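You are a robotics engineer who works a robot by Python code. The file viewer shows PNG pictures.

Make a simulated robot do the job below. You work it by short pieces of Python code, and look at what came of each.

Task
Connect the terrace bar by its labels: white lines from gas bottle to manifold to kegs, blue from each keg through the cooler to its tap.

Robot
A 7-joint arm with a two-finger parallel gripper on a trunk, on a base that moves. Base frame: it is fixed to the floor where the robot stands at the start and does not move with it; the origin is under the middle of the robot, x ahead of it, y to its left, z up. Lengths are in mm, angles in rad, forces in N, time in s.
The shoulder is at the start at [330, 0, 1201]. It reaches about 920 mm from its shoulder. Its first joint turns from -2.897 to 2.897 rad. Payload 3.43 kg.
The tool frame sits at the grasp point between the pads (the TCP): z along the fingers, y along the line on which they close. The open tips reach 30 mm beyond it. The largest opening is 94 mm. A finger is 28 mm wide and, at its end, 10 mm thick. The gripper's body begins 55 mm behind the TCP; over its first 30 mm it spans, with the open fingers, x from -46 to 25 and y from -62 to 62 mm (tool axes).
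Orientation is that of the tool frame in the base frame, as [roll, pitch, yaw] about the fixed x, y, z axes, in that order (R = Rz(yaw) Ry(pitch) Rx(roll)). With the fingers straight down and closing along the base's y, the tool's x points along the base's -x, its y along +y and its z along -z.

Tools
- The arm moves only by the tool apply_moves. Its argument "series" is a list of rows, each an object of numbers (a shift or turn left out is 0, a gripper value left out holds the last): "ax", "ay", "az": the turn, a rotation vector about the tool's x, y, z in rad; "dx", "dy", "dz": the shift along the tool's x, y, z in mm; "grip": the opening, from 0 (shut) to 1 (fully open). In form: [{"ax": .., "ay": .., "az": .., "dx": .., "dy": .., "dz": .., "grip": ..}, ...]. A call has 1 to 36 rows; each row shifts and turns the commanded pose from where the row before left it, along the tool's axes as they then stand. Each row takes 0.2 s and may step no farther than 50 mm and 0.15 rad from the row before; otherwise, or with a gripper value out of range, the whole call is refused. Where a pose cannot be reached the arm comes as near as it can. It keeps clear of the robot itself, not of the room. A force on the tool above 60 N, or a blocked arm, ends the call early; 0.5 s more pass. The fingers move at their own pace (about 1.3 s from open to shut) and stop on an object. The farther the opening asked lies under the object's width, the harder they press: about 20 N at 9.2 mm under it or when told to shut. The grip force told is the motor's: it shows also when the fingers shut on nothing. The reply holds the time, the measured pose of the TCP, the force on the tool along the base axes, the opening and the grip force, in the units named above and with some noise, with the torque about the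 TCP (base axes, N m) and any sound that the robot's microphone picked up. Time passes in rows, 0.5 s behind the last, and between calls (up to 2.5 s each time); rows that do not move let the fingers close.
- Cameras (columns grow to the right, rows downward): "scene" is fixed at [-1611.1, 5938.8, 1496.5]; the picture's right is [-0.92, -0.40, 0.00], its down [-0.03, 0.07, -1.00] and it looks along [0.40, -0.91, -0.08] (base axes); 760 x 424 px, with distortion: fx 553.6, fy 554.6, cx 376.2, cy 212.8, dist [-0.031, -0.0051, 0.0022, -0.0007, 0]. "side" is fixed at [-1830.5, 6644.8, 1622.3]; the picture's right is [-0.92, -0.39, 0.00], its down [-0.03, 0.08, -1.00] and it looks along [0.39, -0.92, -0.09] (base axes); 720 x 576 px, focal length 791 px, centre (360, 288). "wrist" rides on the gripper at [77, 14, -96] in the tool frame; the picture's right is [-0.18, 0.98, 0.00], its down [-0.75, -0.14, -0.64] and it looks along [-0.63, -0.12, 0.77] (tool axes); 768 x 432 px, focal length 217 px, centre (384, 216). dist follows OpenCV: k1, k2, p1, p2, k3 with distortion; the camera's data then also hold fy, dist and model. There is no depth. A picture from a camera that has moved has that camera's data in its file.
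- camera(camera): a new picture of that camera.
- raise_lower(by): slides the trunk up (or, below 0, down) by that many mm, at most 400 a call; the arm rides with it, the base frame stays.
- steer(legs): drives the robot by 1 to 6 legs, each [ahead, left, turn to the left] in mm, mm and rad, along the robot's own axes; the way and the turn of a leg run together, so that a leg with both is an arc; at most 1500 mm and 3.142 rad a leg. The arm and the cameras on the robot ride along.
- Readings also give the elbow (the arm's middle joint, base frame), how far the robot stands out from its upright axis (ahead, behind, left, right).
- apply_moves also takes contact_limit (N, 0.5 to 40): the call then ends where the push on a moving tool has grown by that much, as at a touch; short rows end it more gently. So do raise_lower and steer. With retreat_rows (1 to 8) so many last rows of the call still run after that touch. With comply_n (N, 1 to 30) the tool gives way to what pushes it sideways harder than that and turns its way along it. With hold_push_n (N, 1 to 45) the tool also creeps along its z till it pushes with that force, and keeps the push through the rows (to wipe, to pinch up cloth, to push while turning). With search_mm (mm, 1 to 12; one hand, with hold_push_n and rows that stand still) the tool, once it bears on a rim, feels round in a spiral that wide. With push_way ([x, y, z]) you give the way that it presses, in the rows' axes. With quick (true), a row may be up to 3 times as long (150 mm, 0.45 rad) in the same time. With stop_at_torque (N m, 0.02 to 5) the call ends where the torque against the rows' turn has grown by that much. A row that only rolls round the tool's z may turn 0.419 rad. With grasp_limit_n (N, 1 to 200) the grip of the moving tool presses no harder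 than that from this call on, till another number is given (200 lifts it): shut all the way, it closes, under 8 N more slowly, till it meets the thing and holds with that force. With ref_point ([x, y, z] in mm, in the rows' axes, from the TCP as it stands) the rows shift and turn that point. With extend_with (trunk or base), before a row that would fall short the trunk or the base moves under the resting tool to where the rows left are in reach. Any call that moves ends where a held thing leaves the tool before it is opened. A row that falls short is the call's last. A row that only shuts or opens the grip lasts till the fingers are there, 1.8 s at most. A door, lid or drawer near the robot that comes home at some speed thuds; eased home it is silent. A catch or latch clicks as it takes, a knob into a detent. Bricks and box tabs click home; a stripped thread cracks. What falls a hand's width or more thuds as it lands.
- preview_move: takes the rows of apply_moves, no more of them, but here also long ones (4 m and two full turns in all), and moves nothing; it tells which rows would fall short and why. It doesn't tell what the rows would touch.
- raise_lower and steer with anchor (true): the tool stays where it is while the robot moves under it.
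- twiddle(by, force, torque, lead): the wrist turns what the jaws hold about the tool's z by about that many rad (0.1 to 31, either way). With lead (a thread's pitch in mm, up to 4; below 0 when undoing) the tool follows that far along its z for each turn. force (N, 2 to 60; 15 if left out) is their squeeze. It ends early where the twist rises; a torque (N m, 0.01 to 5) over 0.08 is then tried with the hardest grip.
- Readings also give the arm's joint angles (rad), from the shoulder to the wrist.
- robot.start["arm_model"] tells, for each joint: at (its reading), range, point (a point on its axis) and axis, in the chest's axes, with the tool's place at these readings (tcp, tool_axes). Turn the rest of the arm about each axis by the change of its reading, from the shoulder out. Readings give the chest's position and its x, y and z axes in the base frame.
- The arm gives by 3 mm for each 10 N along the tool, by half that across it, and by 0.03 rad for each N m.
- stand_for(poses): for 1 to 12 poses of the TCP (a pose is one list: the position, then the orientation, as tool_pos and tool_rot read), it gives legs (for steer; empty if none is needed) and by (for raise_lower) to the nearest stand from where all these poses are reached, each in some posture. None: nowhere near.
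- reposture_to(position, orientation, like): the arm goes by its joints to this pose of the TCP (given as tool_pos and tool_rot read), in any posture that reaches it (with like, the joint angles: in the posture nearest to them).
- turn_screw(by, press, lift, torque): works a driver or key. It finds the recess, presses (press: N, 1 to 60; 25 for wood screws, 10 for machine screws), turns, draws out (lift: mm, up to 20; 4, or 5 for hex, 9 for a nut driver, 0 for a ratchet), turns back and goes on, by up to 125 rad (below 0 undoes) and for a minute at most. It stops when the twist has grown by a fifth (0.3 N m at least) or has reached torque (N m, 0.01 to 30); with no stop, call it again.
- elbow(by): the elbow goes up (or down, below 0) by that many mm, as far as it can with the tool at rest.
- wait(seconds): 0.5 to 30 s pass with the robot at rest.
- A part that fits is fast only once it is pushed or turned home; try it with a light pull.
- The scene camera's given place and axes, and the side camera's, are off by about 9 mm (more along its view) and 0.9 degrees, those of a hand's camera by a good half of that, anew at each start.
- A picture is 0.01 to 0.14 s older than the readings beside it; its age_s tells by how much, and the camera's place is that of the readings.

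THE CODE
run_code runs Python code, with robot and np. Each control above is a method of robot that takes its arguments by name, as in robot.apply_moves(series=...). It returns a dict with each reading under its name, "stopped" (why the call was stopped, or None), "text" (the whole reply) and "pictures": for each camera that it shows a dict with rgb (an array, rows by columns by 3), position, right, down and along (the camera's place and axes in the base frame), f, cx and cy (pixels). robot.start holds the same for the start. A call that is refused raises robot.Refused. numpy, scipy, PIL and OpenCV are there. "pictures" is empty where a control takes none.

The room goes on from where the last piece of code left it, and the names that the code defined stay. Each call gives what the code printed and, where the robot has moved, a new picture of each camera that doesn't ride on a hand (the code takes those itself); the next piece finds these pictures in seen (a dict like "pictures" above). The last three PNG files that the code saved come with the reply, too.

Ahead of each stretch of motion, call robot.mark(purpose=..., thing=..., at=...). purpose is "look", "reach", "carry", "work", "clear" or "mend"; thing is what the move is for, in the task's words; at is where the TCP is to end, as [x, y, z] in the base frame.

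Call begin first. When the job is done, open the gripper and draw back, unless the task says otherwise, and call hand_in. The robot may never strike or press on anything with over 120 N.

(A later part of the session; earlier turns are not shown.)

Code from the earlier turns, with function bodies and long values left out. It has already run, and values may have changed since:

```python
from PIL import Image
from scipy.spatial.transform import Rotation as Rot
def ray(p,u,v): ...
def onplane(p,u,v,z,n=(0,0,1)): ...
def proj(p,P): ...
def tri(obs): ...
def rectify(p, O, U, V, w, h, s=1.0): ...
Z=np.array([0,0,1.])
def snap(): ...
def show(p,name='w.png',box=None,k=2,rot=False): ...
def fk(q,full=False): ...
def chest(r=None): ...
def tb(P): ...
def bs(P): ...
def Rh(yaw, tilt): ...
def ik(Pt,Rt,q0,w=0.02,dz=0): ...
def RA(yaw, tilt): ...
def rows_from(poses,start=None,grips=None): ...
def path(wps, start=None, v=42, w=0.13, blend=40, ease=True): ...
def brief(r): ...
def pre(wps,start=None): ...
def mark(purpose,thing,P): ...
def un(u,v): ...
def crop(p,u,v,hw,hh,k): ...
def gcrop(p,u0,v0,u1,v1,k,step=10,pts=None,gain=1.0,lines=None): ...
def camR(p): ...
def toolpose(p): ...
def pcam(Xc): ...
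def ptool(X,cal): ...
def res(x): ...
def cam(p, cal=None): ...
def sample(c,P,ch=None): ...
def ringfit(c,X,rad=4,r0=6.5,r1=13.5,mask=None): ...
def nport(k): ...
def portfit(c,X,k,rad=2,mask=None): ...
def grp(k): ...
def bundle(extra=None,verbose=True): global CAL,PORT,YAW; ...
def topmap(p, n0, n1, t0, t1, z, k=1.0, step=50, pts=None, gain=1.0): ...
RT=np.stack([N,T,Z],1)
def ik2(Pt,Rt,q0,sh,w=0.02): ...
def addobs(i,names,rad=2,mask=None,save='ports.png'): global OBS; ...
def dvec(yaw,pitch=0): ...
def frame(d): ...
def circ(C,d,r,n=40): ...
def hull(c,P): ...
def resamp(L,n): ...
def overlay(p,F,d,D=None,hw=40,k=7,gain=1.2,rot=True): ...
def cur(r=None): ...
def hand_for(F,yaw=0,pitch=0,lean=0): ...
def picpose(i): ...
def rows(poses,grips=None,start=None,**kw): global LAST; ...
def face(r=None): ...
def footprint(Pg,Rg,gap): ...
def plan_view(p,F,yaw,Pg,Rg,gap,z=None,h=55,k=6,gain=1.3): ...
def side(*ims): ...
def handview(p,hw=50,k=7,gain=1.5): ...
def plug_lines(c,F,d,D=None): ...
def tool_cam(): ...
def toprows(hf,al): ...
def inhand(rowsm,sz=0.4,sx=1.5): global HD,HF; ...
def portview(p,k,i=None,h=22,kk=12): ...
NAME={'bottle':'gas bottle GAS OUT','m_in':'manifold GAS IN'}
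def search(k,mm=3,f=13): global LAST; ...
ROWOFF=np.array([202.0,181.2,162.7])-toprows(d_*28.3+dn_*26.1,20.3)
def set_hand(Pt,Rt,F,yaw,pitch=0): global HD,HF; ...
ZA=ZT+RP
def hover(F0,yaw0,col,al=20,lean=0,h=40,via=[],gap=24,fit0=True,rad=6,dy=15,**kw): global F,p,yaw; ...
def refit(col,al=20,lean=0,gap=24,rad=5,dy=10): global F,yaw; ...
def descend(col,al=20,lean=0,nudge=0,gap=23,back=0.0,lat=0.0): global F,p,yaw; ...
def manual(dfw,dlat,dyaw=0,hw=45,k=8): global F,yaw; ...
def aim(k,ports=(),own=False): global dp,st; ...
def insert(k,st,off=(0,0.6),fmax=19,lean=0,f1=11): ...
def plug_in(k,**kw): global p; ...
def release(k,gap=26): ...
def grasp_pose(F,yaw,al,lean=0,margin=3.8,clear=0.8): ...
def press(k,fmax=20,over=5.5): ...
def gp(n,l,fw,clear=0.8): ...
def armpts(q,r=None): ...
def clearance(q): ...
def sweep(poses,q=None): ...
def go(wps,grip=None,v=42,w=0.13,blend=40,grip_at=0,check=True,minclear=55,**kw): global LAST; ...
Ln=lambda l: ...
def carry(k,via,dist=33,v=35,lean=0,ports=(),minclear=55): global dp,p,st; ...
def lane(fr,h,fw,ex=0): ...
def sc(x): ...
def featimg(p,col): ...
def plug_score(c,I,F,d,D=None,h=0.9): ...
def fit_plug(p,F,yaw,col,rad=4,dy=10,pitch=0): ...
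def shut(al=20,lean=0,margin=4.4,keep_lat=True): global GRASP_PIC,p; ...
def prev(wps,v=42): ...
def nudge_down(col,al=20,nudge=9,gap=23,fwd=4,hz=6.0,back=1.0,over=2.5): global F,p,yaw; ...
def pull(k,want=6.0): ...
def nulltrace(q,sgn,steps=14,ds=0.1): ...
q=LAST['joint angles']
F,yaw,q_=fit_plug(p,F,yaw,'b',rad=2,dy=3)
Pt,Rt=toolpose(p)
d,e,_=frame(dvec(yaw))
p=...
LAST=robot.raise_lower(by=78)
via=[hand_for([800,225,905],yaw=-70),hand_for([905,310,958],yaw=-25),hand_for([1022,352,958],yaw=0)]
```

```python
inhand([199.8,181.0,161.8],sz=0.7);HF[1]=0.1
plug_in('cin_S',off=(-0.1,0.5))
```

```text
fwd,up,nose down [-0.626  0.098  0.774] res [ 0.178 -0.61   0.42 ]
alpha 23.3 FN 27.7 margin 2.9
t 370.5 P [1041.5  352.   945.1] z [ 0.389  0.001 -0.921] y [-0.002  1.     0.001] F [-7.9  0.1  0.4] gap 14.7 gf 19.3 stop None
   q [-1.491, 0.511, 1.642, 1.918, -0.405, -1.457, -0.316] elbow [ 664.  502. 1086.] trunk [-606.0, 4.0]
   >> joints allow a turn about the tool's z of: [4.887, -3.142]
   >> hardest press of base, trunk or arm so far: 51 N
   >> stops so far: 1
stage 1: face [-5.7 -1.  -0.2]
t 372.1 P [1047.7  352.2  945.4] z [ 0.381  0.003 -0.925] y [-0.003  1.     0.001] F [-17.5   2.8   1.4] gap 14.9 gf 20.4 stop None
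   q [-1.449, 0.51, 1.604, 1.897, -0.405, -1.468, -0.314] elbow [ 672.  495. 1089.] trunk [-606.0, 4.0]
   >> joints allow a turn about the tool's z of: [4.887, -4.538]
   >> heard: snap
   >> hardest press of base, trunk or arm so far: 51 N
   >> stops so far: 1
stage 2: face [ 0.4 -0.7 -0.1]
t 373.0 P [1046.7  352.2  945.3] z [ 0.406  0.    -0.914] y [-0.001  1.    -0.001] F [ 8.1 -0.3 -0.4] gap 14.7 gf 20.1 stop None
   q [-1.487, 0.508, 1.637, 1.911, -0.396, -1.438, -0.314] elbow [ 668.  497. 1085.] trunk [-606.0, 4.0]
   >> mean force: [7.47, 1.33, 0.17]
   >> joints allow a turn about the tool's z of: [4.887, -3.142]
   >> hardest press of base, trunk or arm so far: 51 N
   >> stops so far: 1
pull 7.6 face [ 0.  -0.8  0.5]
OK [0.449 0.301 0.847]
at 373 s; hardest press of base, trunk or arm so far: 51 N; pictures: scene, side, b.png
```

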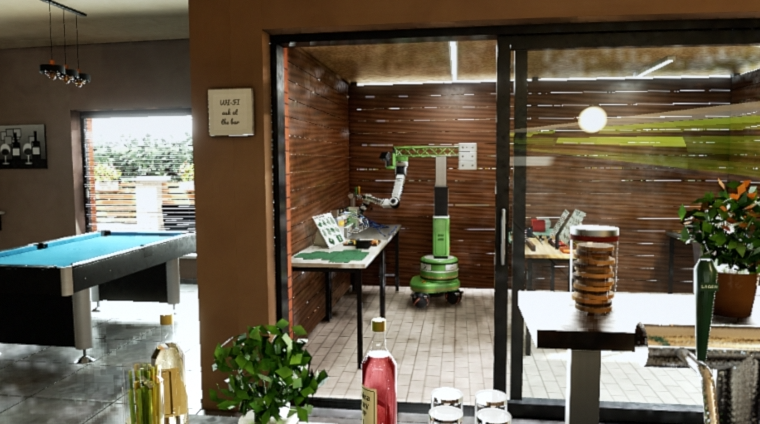

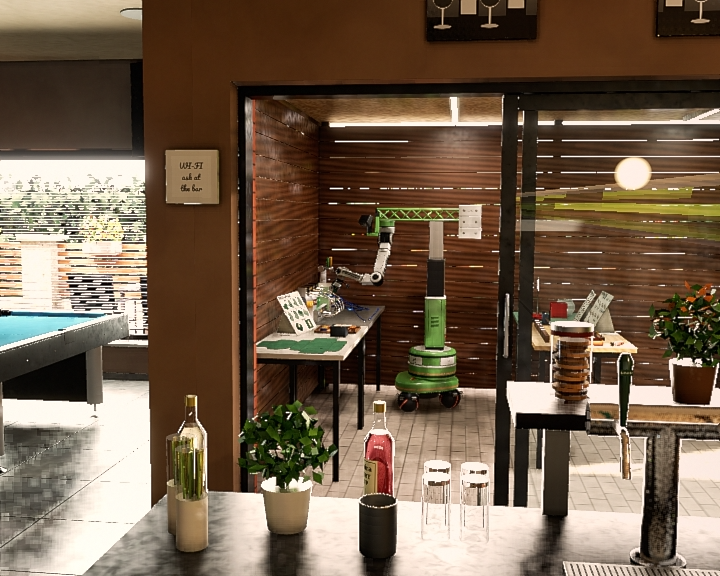

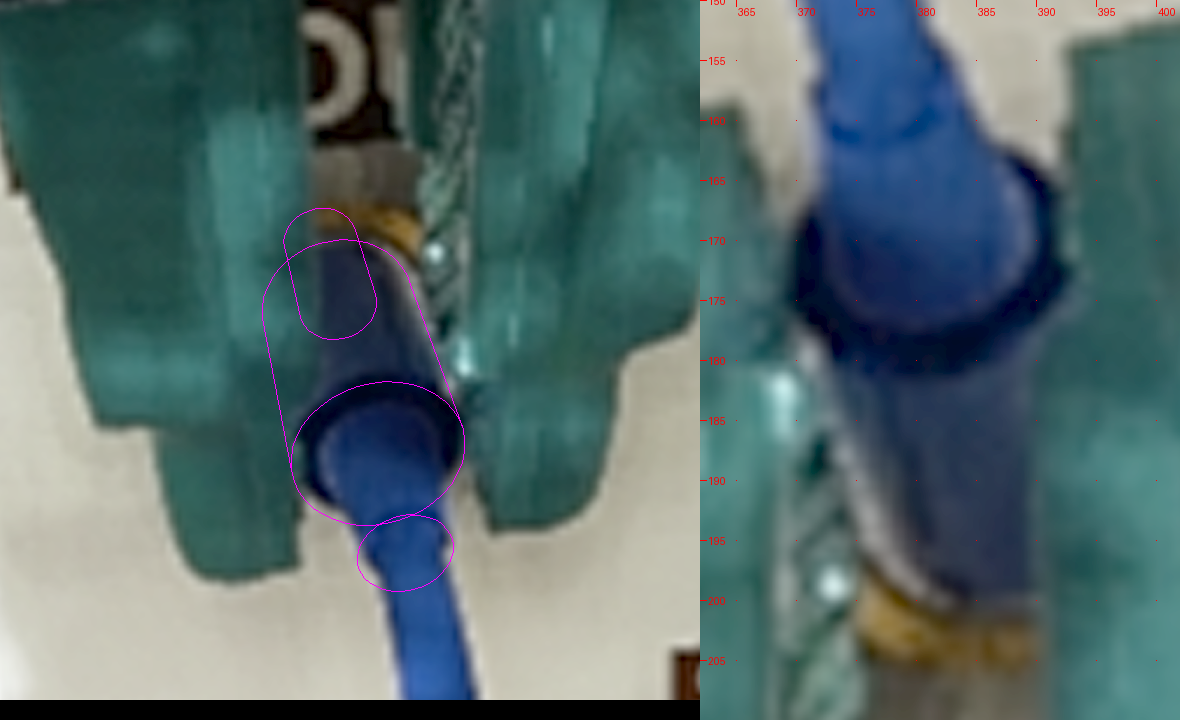

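```python
release('cin_S');P,R=cur()
mark('reach','free end of the STOUT keg line',[735,750,815])
go([(P+[-20,0,55],R),(np.array([900,450,1010]),RA(45,21)),(np.array([770,640,930]),RA(92,18))],grip=23/94,minclear=55)
p=snap();show(p,rot=True,k=1.5)
Image.fromarray(topmap(p,640,1000,520,1000,ZA,k=2.2,gain=1.3)).save('a.png')
```

```text
t 373.9 P [1046.2  352.9  945.2] z [ 0.398  0.001 -0.918] y [-0.002  1.     0.001] F [-0.   0.2  0. ] gap 26.0 gf 0.1 stop None
   q [-1.48, 0.51, 1.63, 1.908, -0.401, -1.447, -0.312] elbow [ 666.  497. 1087.] trunk [-606.0, 4.0]
   >> joints allow a turn about the tool's z of: [4.887, -3.142]
   >> hardest press of base, trunk or arm so far: 51 N
   >> stops so far: 1
clearance (np.float64(107.7), 'wc-j7', 'cooler')
t 377.5 P [768.3 638.5 928.9] z [-0.009  0.311 -0.95 ] y [-0.999 -0.037 -0.002] F [ 0.1  0.4 -0.1] gap 22.8 gf 0.1 stop None
   q [-2.55, 0.667, 1.908, 2.053, -0.342, -1.63, -1.155] elbow [ 449.  478. 1113.] trunk [-606.0, 4.0]
   >> joints allow a turn about the tool's z of: [3.491, -2.094]
   >> hardest press of base, trunk or arm so far: 51 N
   >> stops so far: 1
   clear now (np.float64(275.8), 'wc-j7', 'table')
at 378 s; hardest press of base, trunk or arm so far: 51 N; pictures: scene, side, w.png, a.png
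```

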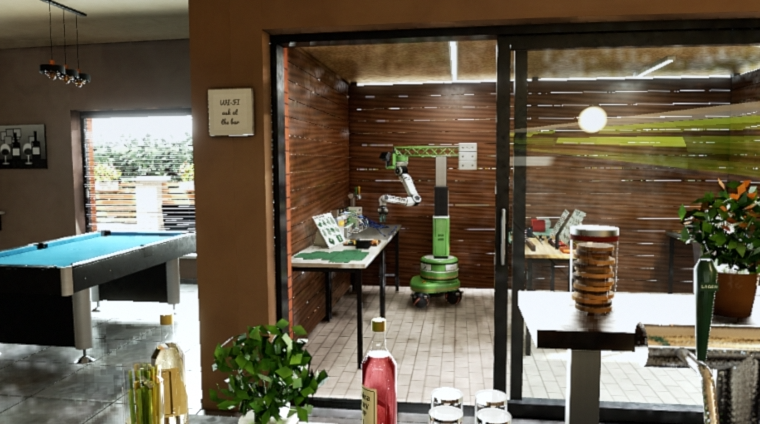

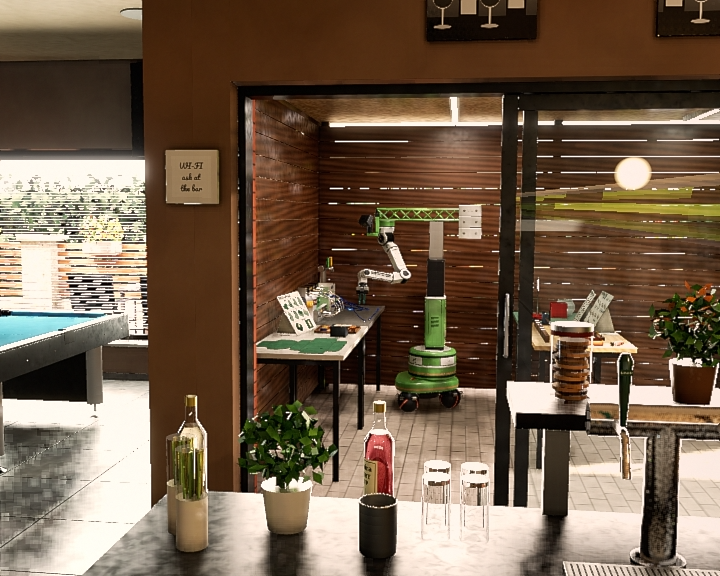

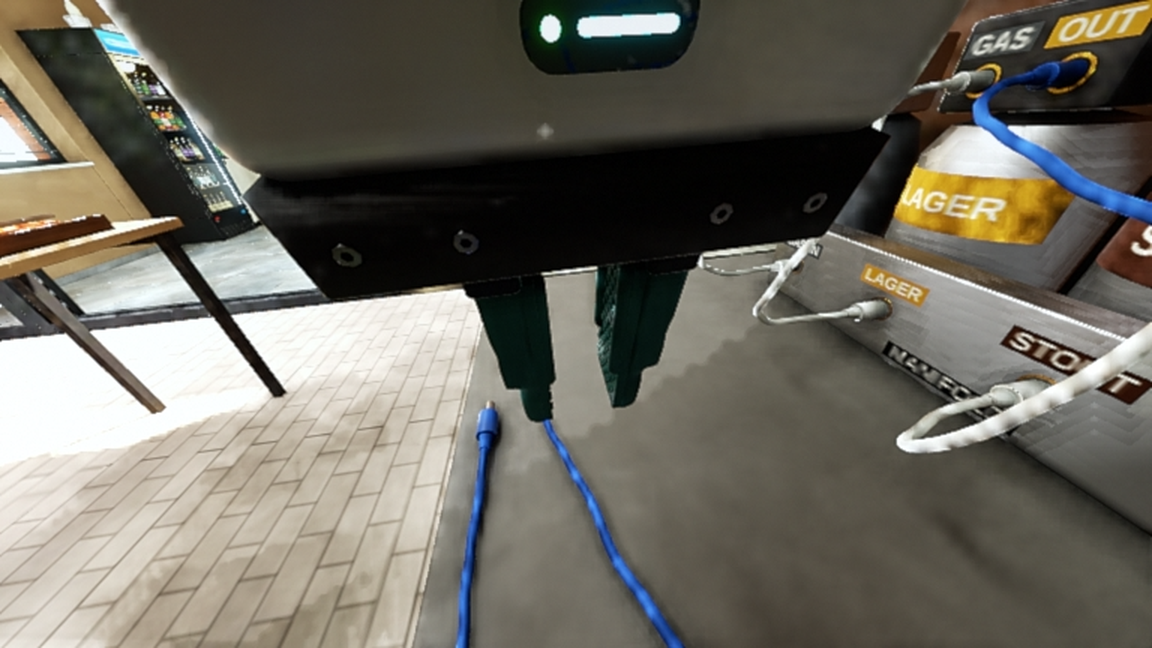

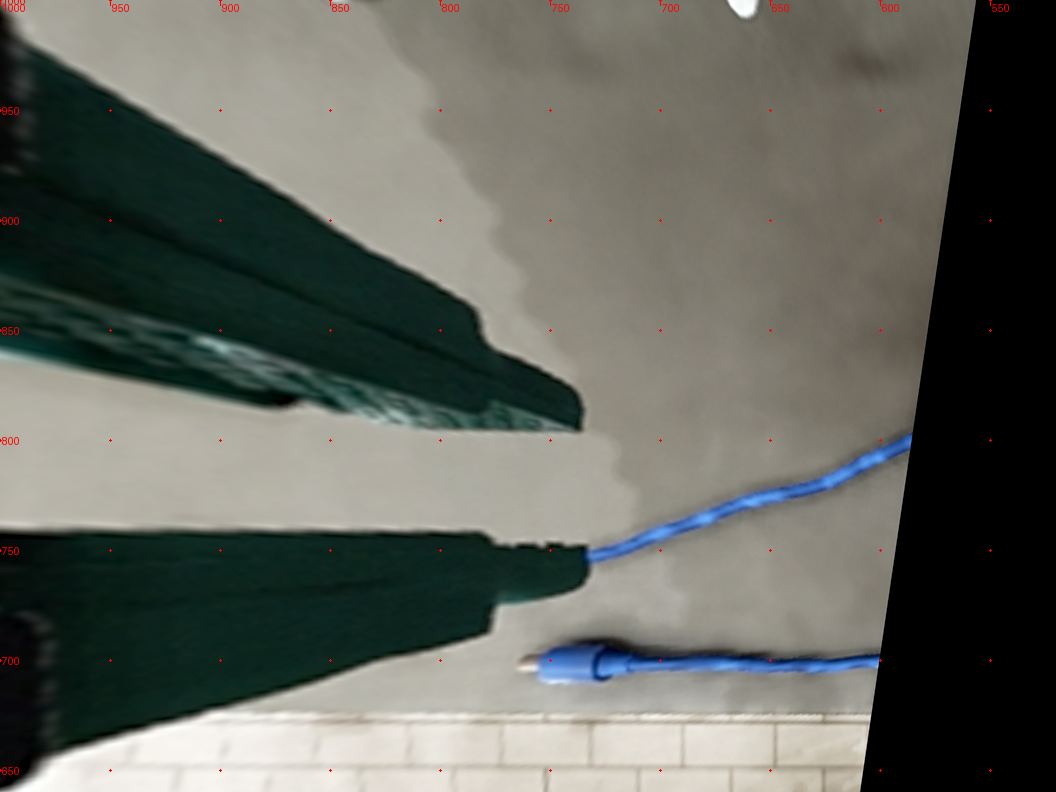

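```python
Pg,Rg=grasp_pose(np.array([731,803,ZA]),104,17)
go([(Pg+[0,0,55],Rg)],minclear=55)
p=snap();show(p,rot=True,k=1.5)
Image.fromarray(topmap(p,660,820,700,900,ZA,k=5,step=20,gain=1.3)).save('b.png')
```

```text
clearance (np.float64(216.8), 'wc-j7', 'table')
t 379.2 P [738.7 777.9 869.5] z [-0.078  0.28  -0.957] y [-0.969 -0.245  0.007] F [ 0.2 -0.1  0.8] gap 22.8 gf 0.2 stop None
   q [-2.3, 0.637, 1.517, 1.527, -0.379, -1.422, -1.045] elbow [ 494.  516. 1112.] trunk [-606.0, 4.0]
   >> joints allow a turn about the tool's z of: [4.887, -2.443]
   >> hardest press of base, trunk or arm so far: 51 N
   >> stops so far: 1
   clear now (np.float64(217.6), 'wc-j7', 'table')
at 379 s; hardest press of base, trunk or arm so far: 51 N; pictures: scene, side, w.png, b.png
```

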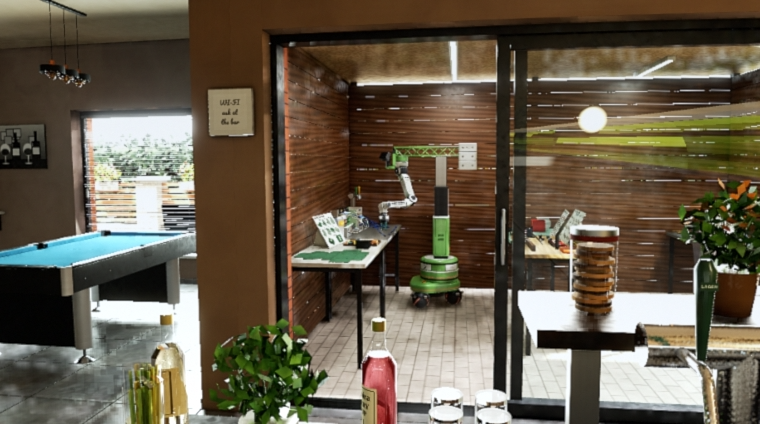

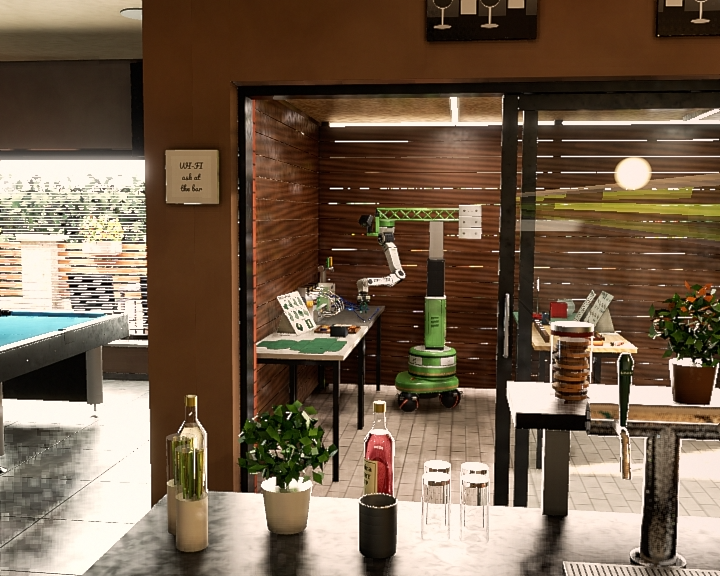

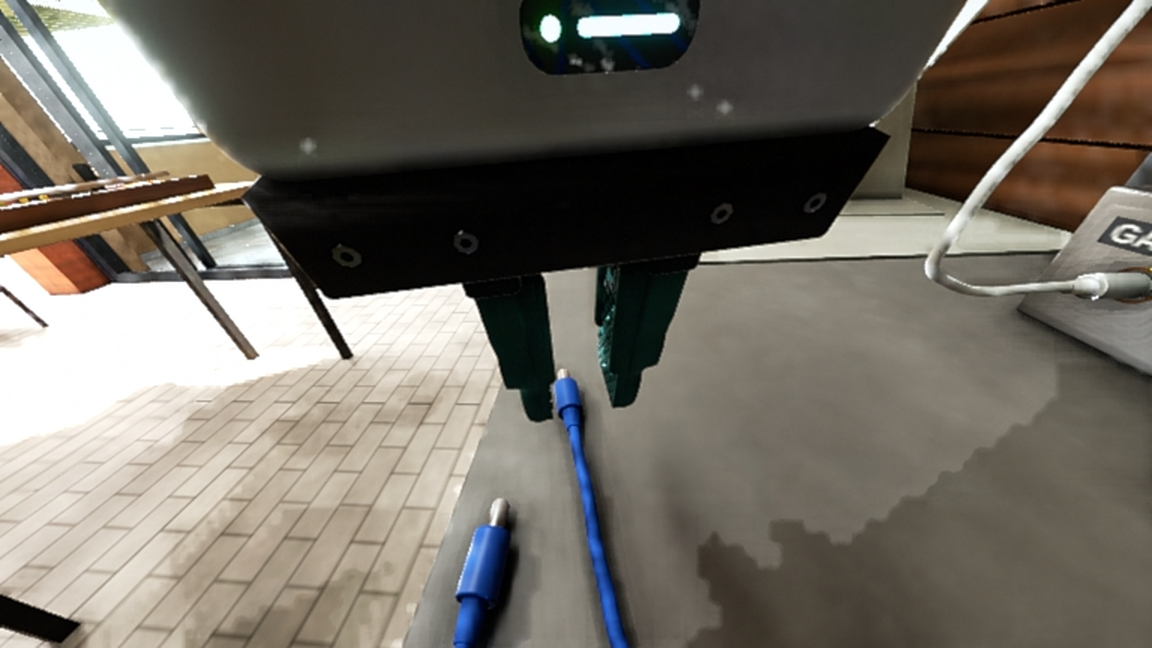

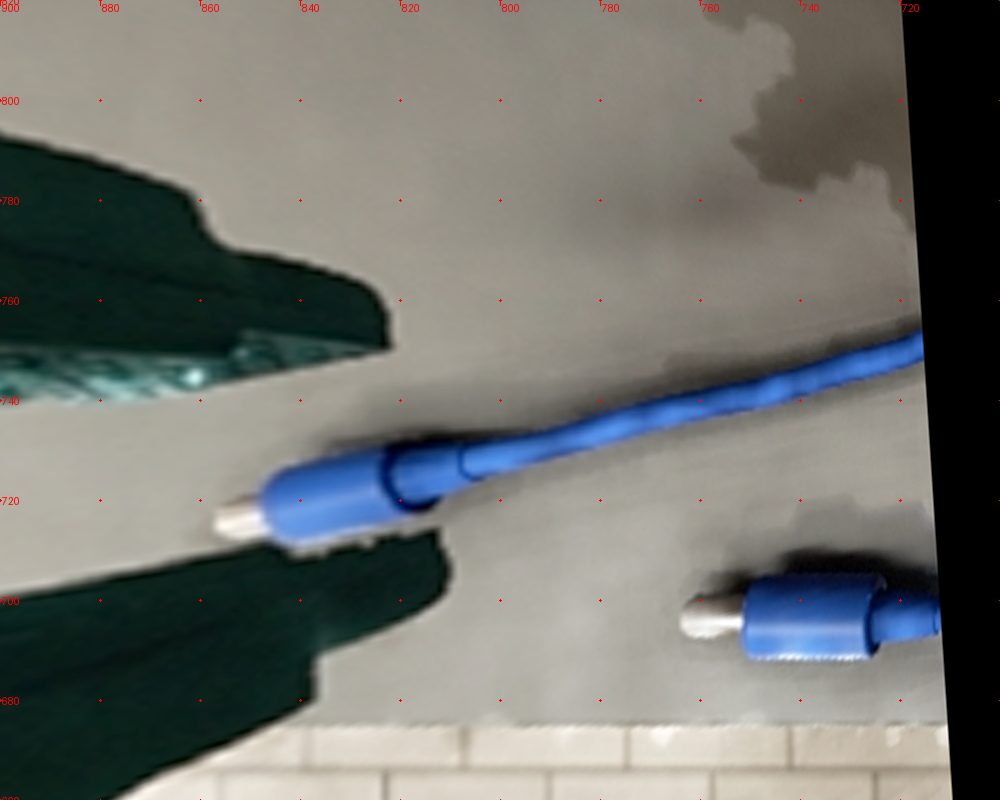

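```python
F=np.array([720,839,ZA]);yaw=103.;refit('b',17,0,23);PIC_B6=p
def descend(col,al=20,lean=0,gap=23,lat=0.0):
    global F,yaw,p
    st=toolpose(p);Pg,Rg=grasp_pose(F,yaw,al,lean);d,e,_=frame(dvec(yaw))
    ps=[(Pg+Z*h+e*lat,Rg) for h in (22,14,7,3,1,0)]
    far=np.linalg.norm(ps[0][0]-st[0])>35 or Rot.from_matrix(st[1].T@Rg).magnitude()>0.12
    if far: ps=[((st[0]+ps[0][0])/2+Z*3,st[1]@Rot.from_rotvec(Rot.from_matrix(st[1].T@Rg).as_rotvec()/2).as_matrix())]+ps
    t=robot.preview_move(series=rows_from(ps,start=st))['text']
    if 'every row is in reach' not in t: raise RuntimeError(t)
    rows(ps,start=st,contact_limit=4.5)
    p=snap();F0_=F.copy()
    F,yaw,q_=fit_plug(p,F,yaw,col,rad=2,dy=3)
    Pt,Rt=toolpose(p);print('fit',F,round(yaw,1),round(q_,2),'moved',np.round([(F-F0_)@d,(F-F0_)@e],1),'FN',round((F-Pt)@d,1),'FZ',round(Pt[2]-F[2],1),'lat',round((F-Pt)@e,1))
    Image.fromarray(overlay(p,F,dvec(yaw),None,45,8,1.4)).save('b.png')
if np.linalg.norm(F[:2]-[720,839])<4 and abs(yaw-103)<5:
    descend('b',al=17,gap=23)
    if not LAST['stopped']: shut(al=17,margin=4.3)
```

```text
fit [719.646 840.198 788.1  ] 102.4 0.58
t 382.8 P [727.  814.  812.3] z [-0.061  0.291 -0.955] y [-0.978 -0.209 -0.002] F [-1.   0.2  1.7] gap 23.0 gf 0.7 stop None
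   q [-2.182, 0.641, 1.44, 1.232, -0.403, -1.19, -0.944] elbow [ 516.  530. 1116.] trunk [-606.0, 4.0]
   >> joints allow a turn about the tool's z of: [4.538, -2.443]
   >> hardest press of base, trunk or arm so far: 51 N
   >> stops so far: 1
fit [721.132 839.733 788.1  ] 102.7 0.3 moved [-0.8 -1.4] FN 26.0 FZ 24.6 lat 0.2
shift [ 0. -0. -0.]
t 383.8 P [726.9 814.  812.3] z [-0.062  0.291 -0.955] y [-0.978 -0.209 -0.001] F [-0.9 -0.6  0.3] gap 13.8 gf 20.1 stop None
   q [-2.18, 0.642, 1.44, 1.232, -0.403, -1.192, -0.944] elbow [ 516.  529. 1116.] trunk [-606.0, 4.0]
   >> mean force: [-0.25, -0.38, 1.15]
   >> joints allow a turn about the tool's z of: [4.538, -2.443]
   >> hardest press of base, trunk or arm so far: 51 N
   >> stops so far: 1
hand [-17.579  -0.3    31.126] alpha 17.1 FN 26.0 margin 3.8 FZ 24.6
model rows [204.405 181.737 162.28 ]
at 384 s; hardest press of base, trunk or arm so far: 51 N; pictures: scene, side, b.png, a.png
```

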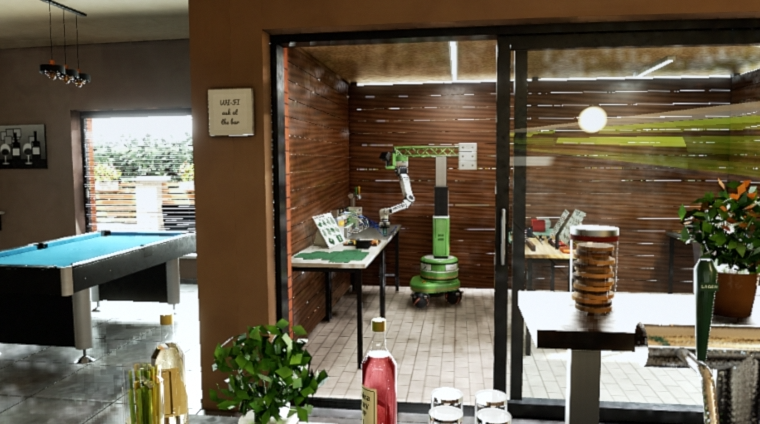

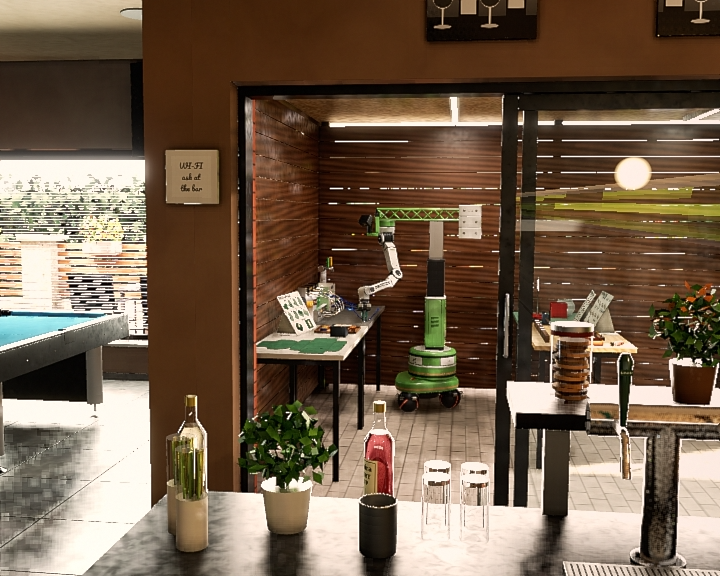

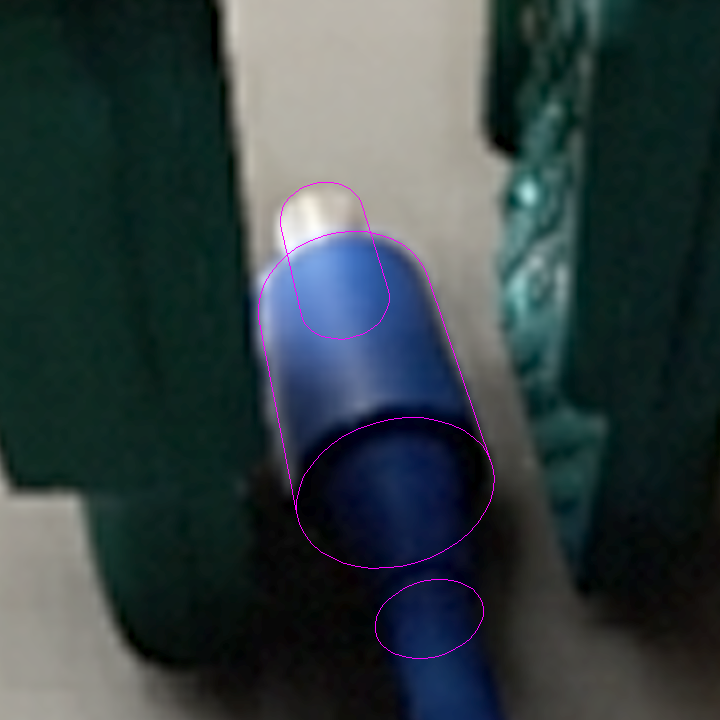

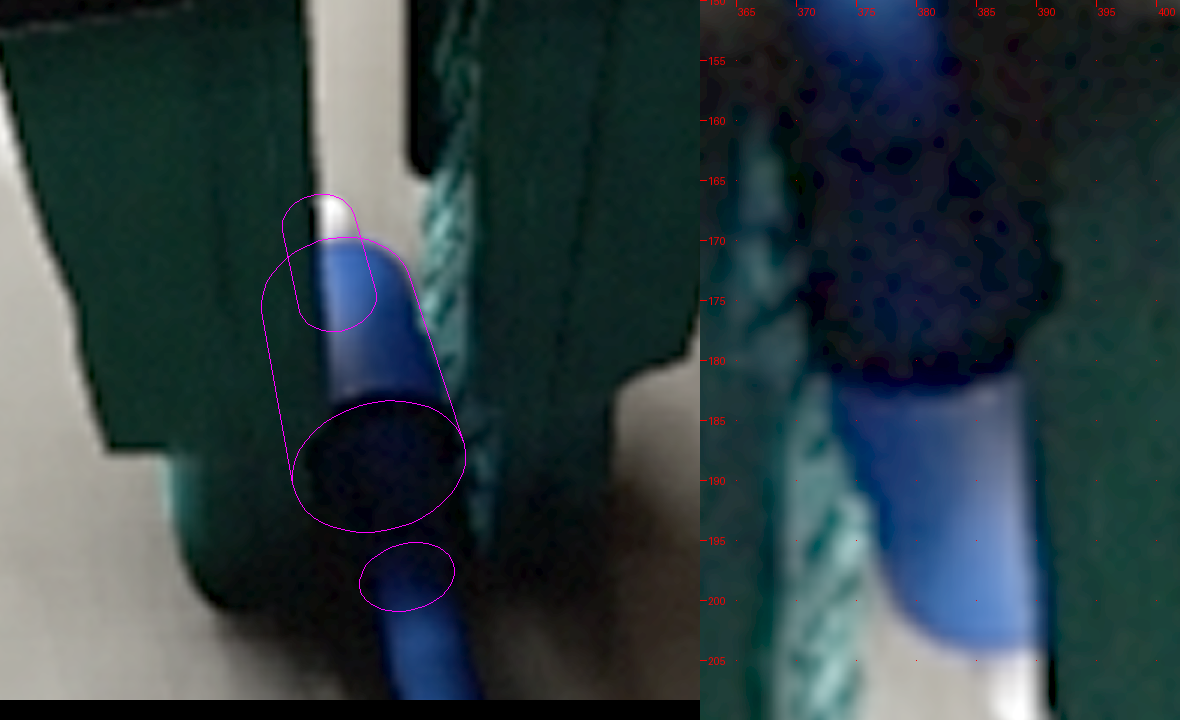

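```python
inhand([204.5,182.5,np.nan],sz=0.7);HF[1]=0.1
via=[hand_for([750,805,850],yaw=96),hand_for([860,705,1000],yaw=52),hand_for([985,640,1035],yaw=10),hand_for([1088,636,1012],yaw=0)]
carry('kS_out',via,ports=['kC_out'],minclear=55)
```

```text
fwd,up,nose down [-0.015 -0.008  1.139] res [ 0.005 -0.003  0.   ]
alpha 18.2 FN 26.4 margin 3.7
home clearance (np.float64(117.5), 'wc-j7', 'kegs')
clearance (np.float64(134.3), 'wc-j7', 'kegs')
t 388.2 P [1097.4  637.6 1028.4] z [ 0.318  0.001 -0.948] y [-0.003  1.    -0.   ] F [0.1 0.2 0. ] gap 13.8 gf 20.0 stop None
   q [-1.415, 1.031, 1.393, 1.361, -1.044, -1.292, 0.106] elbow [ 700.  637. 1225.] trunk [-606.0, 4.0]
   >> joints allow a turn about the tool's z of: [2.967, -3.491]
   >> hardest press of base, trunk or arm so far: 51 N
   >> stops so far: 1
   clear now (np.float64(132.9), 'wc-j7', 'kegs')
kC_out [-1.02  0.52] 1250 
kS_out [1154.9    635.8   1003.014] face-port [-31.762   3.018   0.739] dir [1.    0.004 0.001] dp [ 0.189  0.498 -0.484 -0.     0.    -0.   ]
model rows [204.501 182.492 163.289]
at 389 s; hardest press of base, trunk or arm so far: 51 N; pictures: scene, side, w.png, a.png
```

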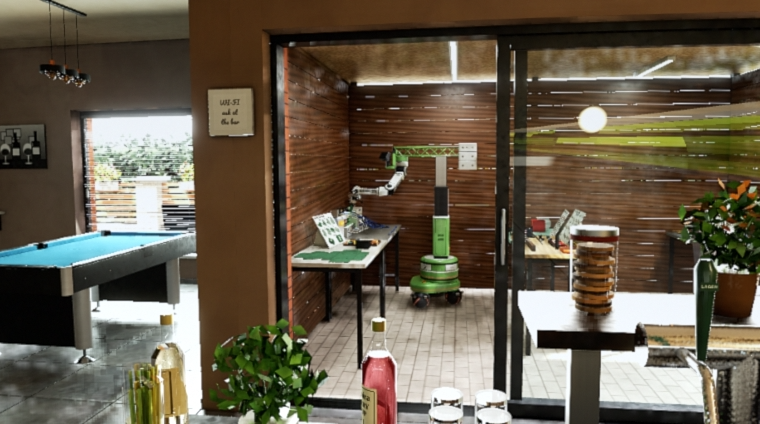

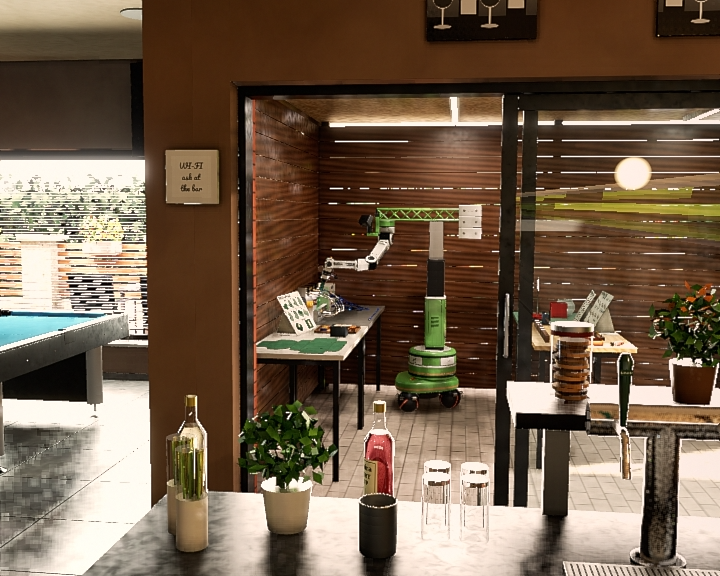

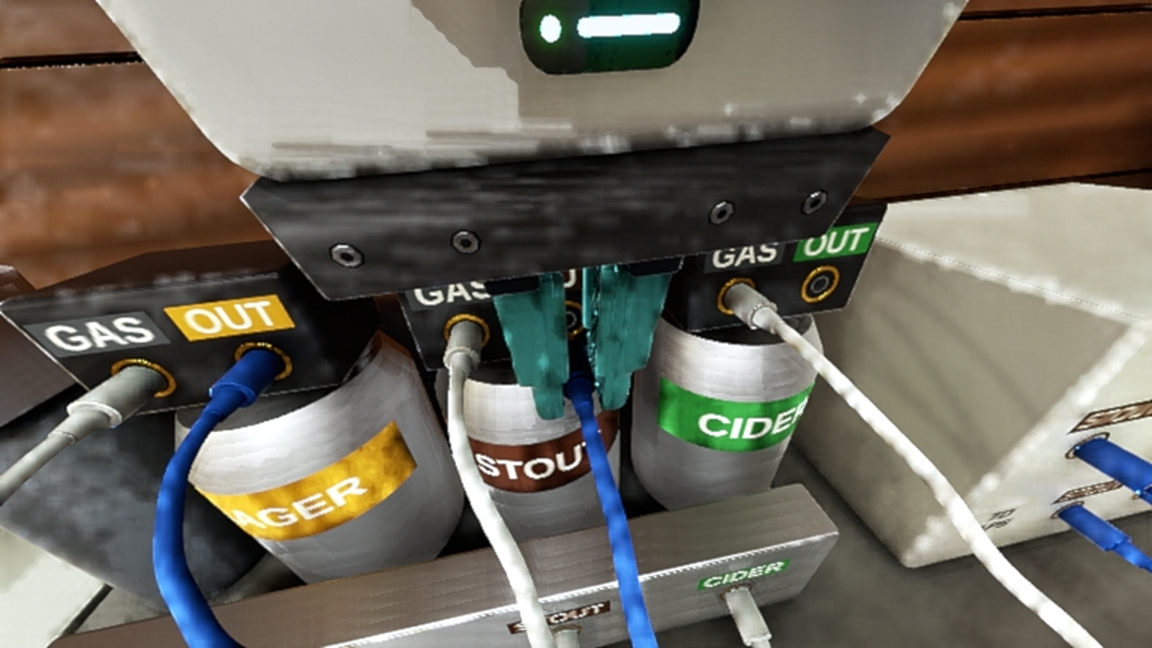

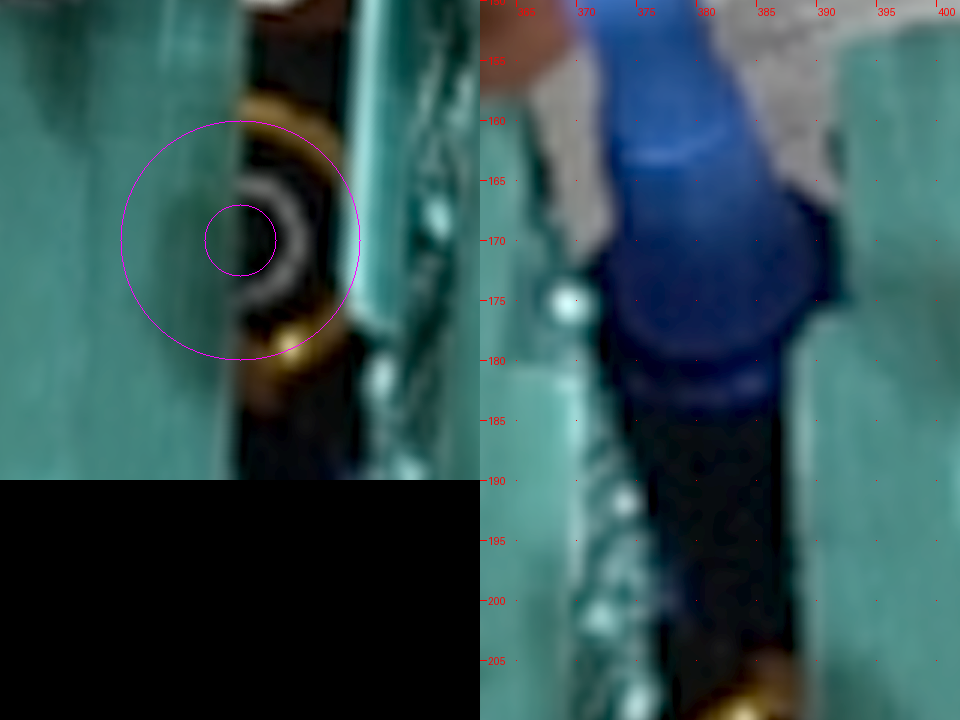

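```python
plug_in('kS_out',off=(0.1,0.6))
```

```text
t 391.3 P [1121.   634.8 1027.5] z [ 0.307 -0.004 -0.952] y [ 0.003  1.    -0.003] F [-6.6 -0.7  0.5] gap 13.8 gf 19.8 stop None
   q [-1.33, 1.047, 1.358, 1.269, -1.051, -1.286, 0.126] elbow [ 727.  633. 1234.] trunk [-606.0, 4.0]
   >> joints allow a turn about the tool's z of: [2.967, -3.491]
   >> hardest press of base, trunk or arm so far: 51 N
   >> stops so far: 1
stage 1: face [-7.6 -1.   0.3]
t 393.7 P [1127.6  636.  1027.9] z [ 0.303  0.001 -0.953] y [-0.001  1.     0.001] F [-2.6  1.6  1. ] gap 13.7 gf 19.7 stop stopped in row 9: the force on the tool changed by as much as was asked; the commanded pose now lies on the row's line, as far along as the tool got
   q [-1.307, 1.051, 1.347, 1.244, -1.047, -1.29, 0.126] elbow [ 734.  632. 1233.] trunk [-606.0, 4.0]
   >> joints allow a turn about the tool's z of: [2.967, -3.491]
   >> heard: snap
   >> hardest press of base, trunk or arm so far: 51 N
   >> stops so far: 1
   >> stopped in row 9: the force on the tool changed by as much as was asked; the commanded pose now lies on the row's line, as far along as the tool got
stage 2: face [-1.2  0.4  0.5]
t 394.5 P [1125.2  634.4 1027.2] z [ 0.327  0.007 -0.945] y [-0.004  1.     0.006] F [ 9.3  3.2 -3.1] gap 13.7 gf 20.3 stop None
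   q [-1.326, 1.038, 1.351, 1.274, -1.031, -1.271, 0.115] elbow [ 728.  630. 1230.] trunk [-606.0, 4.0]
   >> mean force: [7.98, 6.11, -3.83]
   >> joints allow a turn about the tool's z of: [2.967, -3.491]
   >> hardest press of base, trunk or arm so far: 51 N
   >> stops so far: 1
pull 9.3 face [-2.9 -1.1  0.5]
OK [-1.849 -0.092  1.674]
at 395 s; hardest press of base, trunk or arm so far: 51 N; pictures: scene, side, b.png
```

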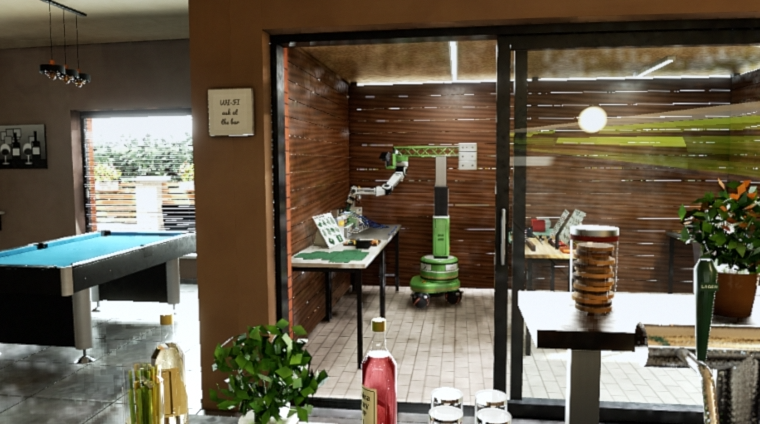

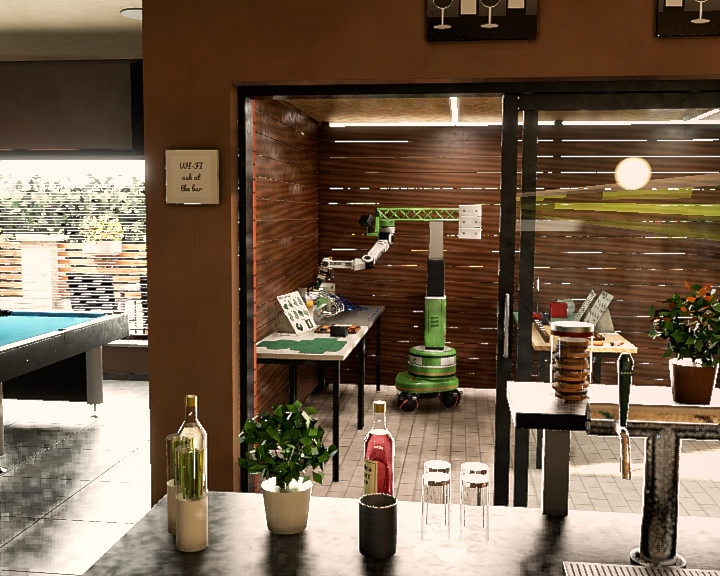

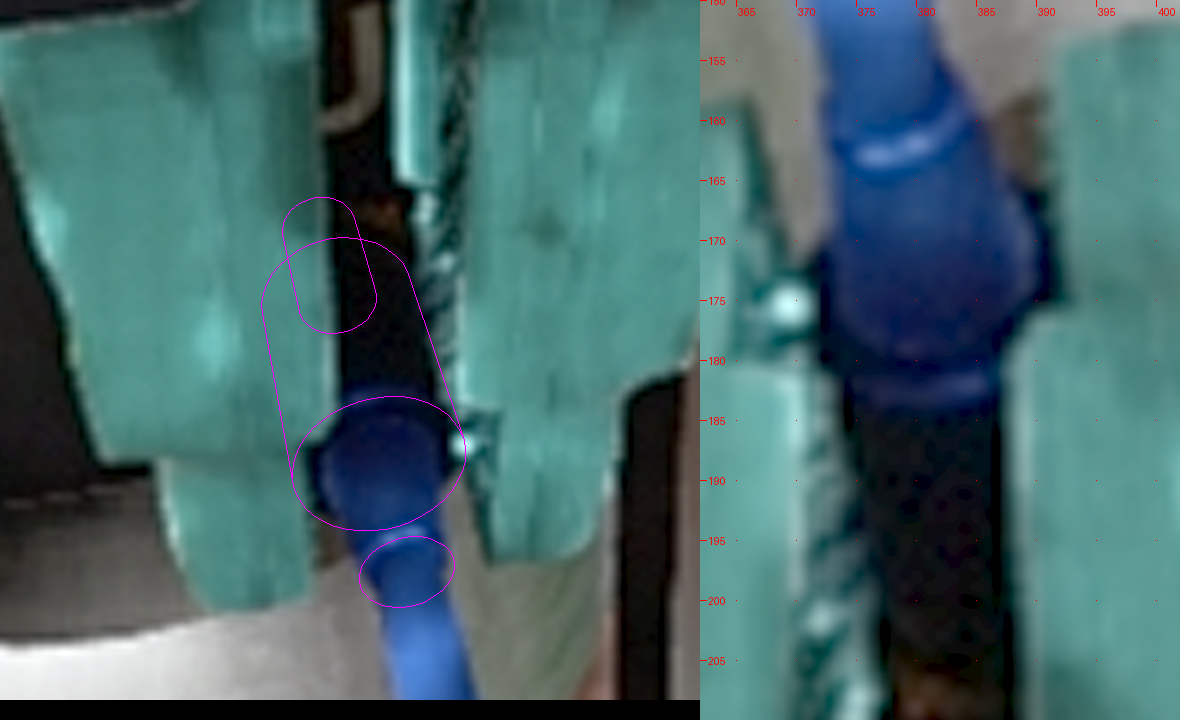

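```python
release('kS_out');P,R=cur()
Pg,Rg=grasp_pose(np.array([697,55,ZA]),-93,23)
opts={'direct':[(P+[-20,0,55],R),(np.array([930,420,1075]),RA(-35,20)),(np.array([760,160,940]),RA(-85,23))],
      'late turn':[(P+[-20,0,55],R),(np.array([950,300,1060]),RA(0,20)),(np.array([830,60,940]),RA(-20,23))]}
for k,v in opts.items():
    ps=path(v+[(Pg+[0,0,40],Rg),(Pg-[0,0,3],Rg)],v=45);print(k,len(ps),sweep(ps),robot.preview_move(series=rows_from(ps)[:36])['text'])
print(robot.stand_for(poses=[list(bs(Pg))+list(Rot.from_matrix(RT@Rg).as_euler('xyz'))])['text'])
```

```text
t 395.9 P [1125.3  634.  1027.6] z [ 0.315  0.001 -0.949] y [-0.     1.     0.002] F [ 0.6 -0.5  0.2] gap 25.6 gf 0.1 stop None
   q [-1.318, 1.042, 1.346, 1.258, -1.04, -1.281, 0.124] elbow [ 729.  630. 1232.] trunk [-606.0, 4.0]
   >> joints allow a turn about the tool's z of: [2.967, -3.491]
   >> hardest press of base, trunk or arm so far: 51 N
   >> stops so far: 1
direct 21 ((np.float64(131.3), 'wc-j7', 'kegs'), array([-1.212,  0.592,  2.566,  1.896, -0.423, -1.003,  0.277])) every row is in reach
late turn 29 ((np.float64(131.3), 'wc-j7', 'kegs'), array([-0.585,  0.809,  2.432,  1.902, -0.395, -0.885, -0.299])) every row is in reach
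legs: []
by: 0.0
at 396 s; hardest press of base, trunk or arm so far: 51 N; pictures: scene, side
```

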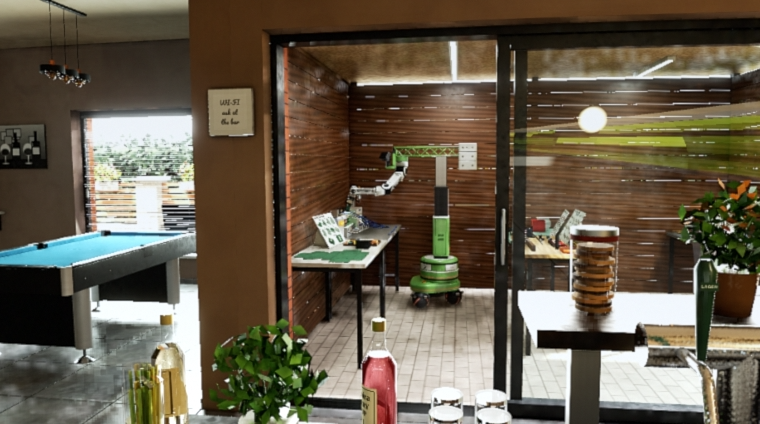

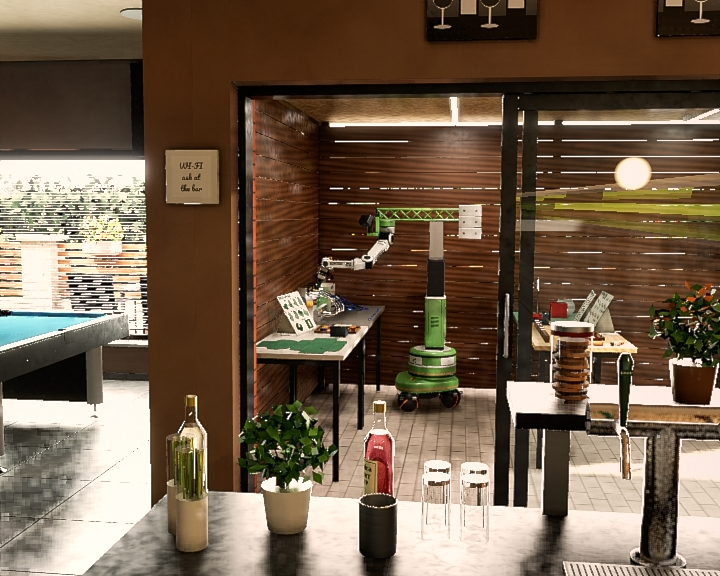

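```python
mark('reach','blue line plug for CIDER',Pg)
hover((697,58),-93,'b',al=23,gap=23,h=42,fit0=False,minclear=55,via=opts['direct'])
```

```text
clearance (np.float64(129.7), 'wc-j7', 'kegs')
t 400.8 P [700.1  87.  856.3] z [-0.019 -0.391 -0.92 ] y [ 0.998 -0.055  0.002] F [ 0.   0.  -0.4] gap 22.8 gf 0.0 stop None
   q [-1.141, 0.651, 2.508, 2.053, -0.44, -1.11, 0.188] elbow [ 721.  493. 1098.] trunk [-606.0, 4.0]
   >> joints allow a turn about the tool's z of: [4.363, -3.316]
   >> hardest press of base, trunk or arm so far: 51 N
   >> stops so far: 1
   clear now (np.float64(201.6), 'wc-j7', 'table')
fit [696.48   61.299 788.1  ] -90.1 0.54
at 401 s; hardest press of base, trunk or arm so far: 51 N; pictures: scene, side, w.png, a.png
```

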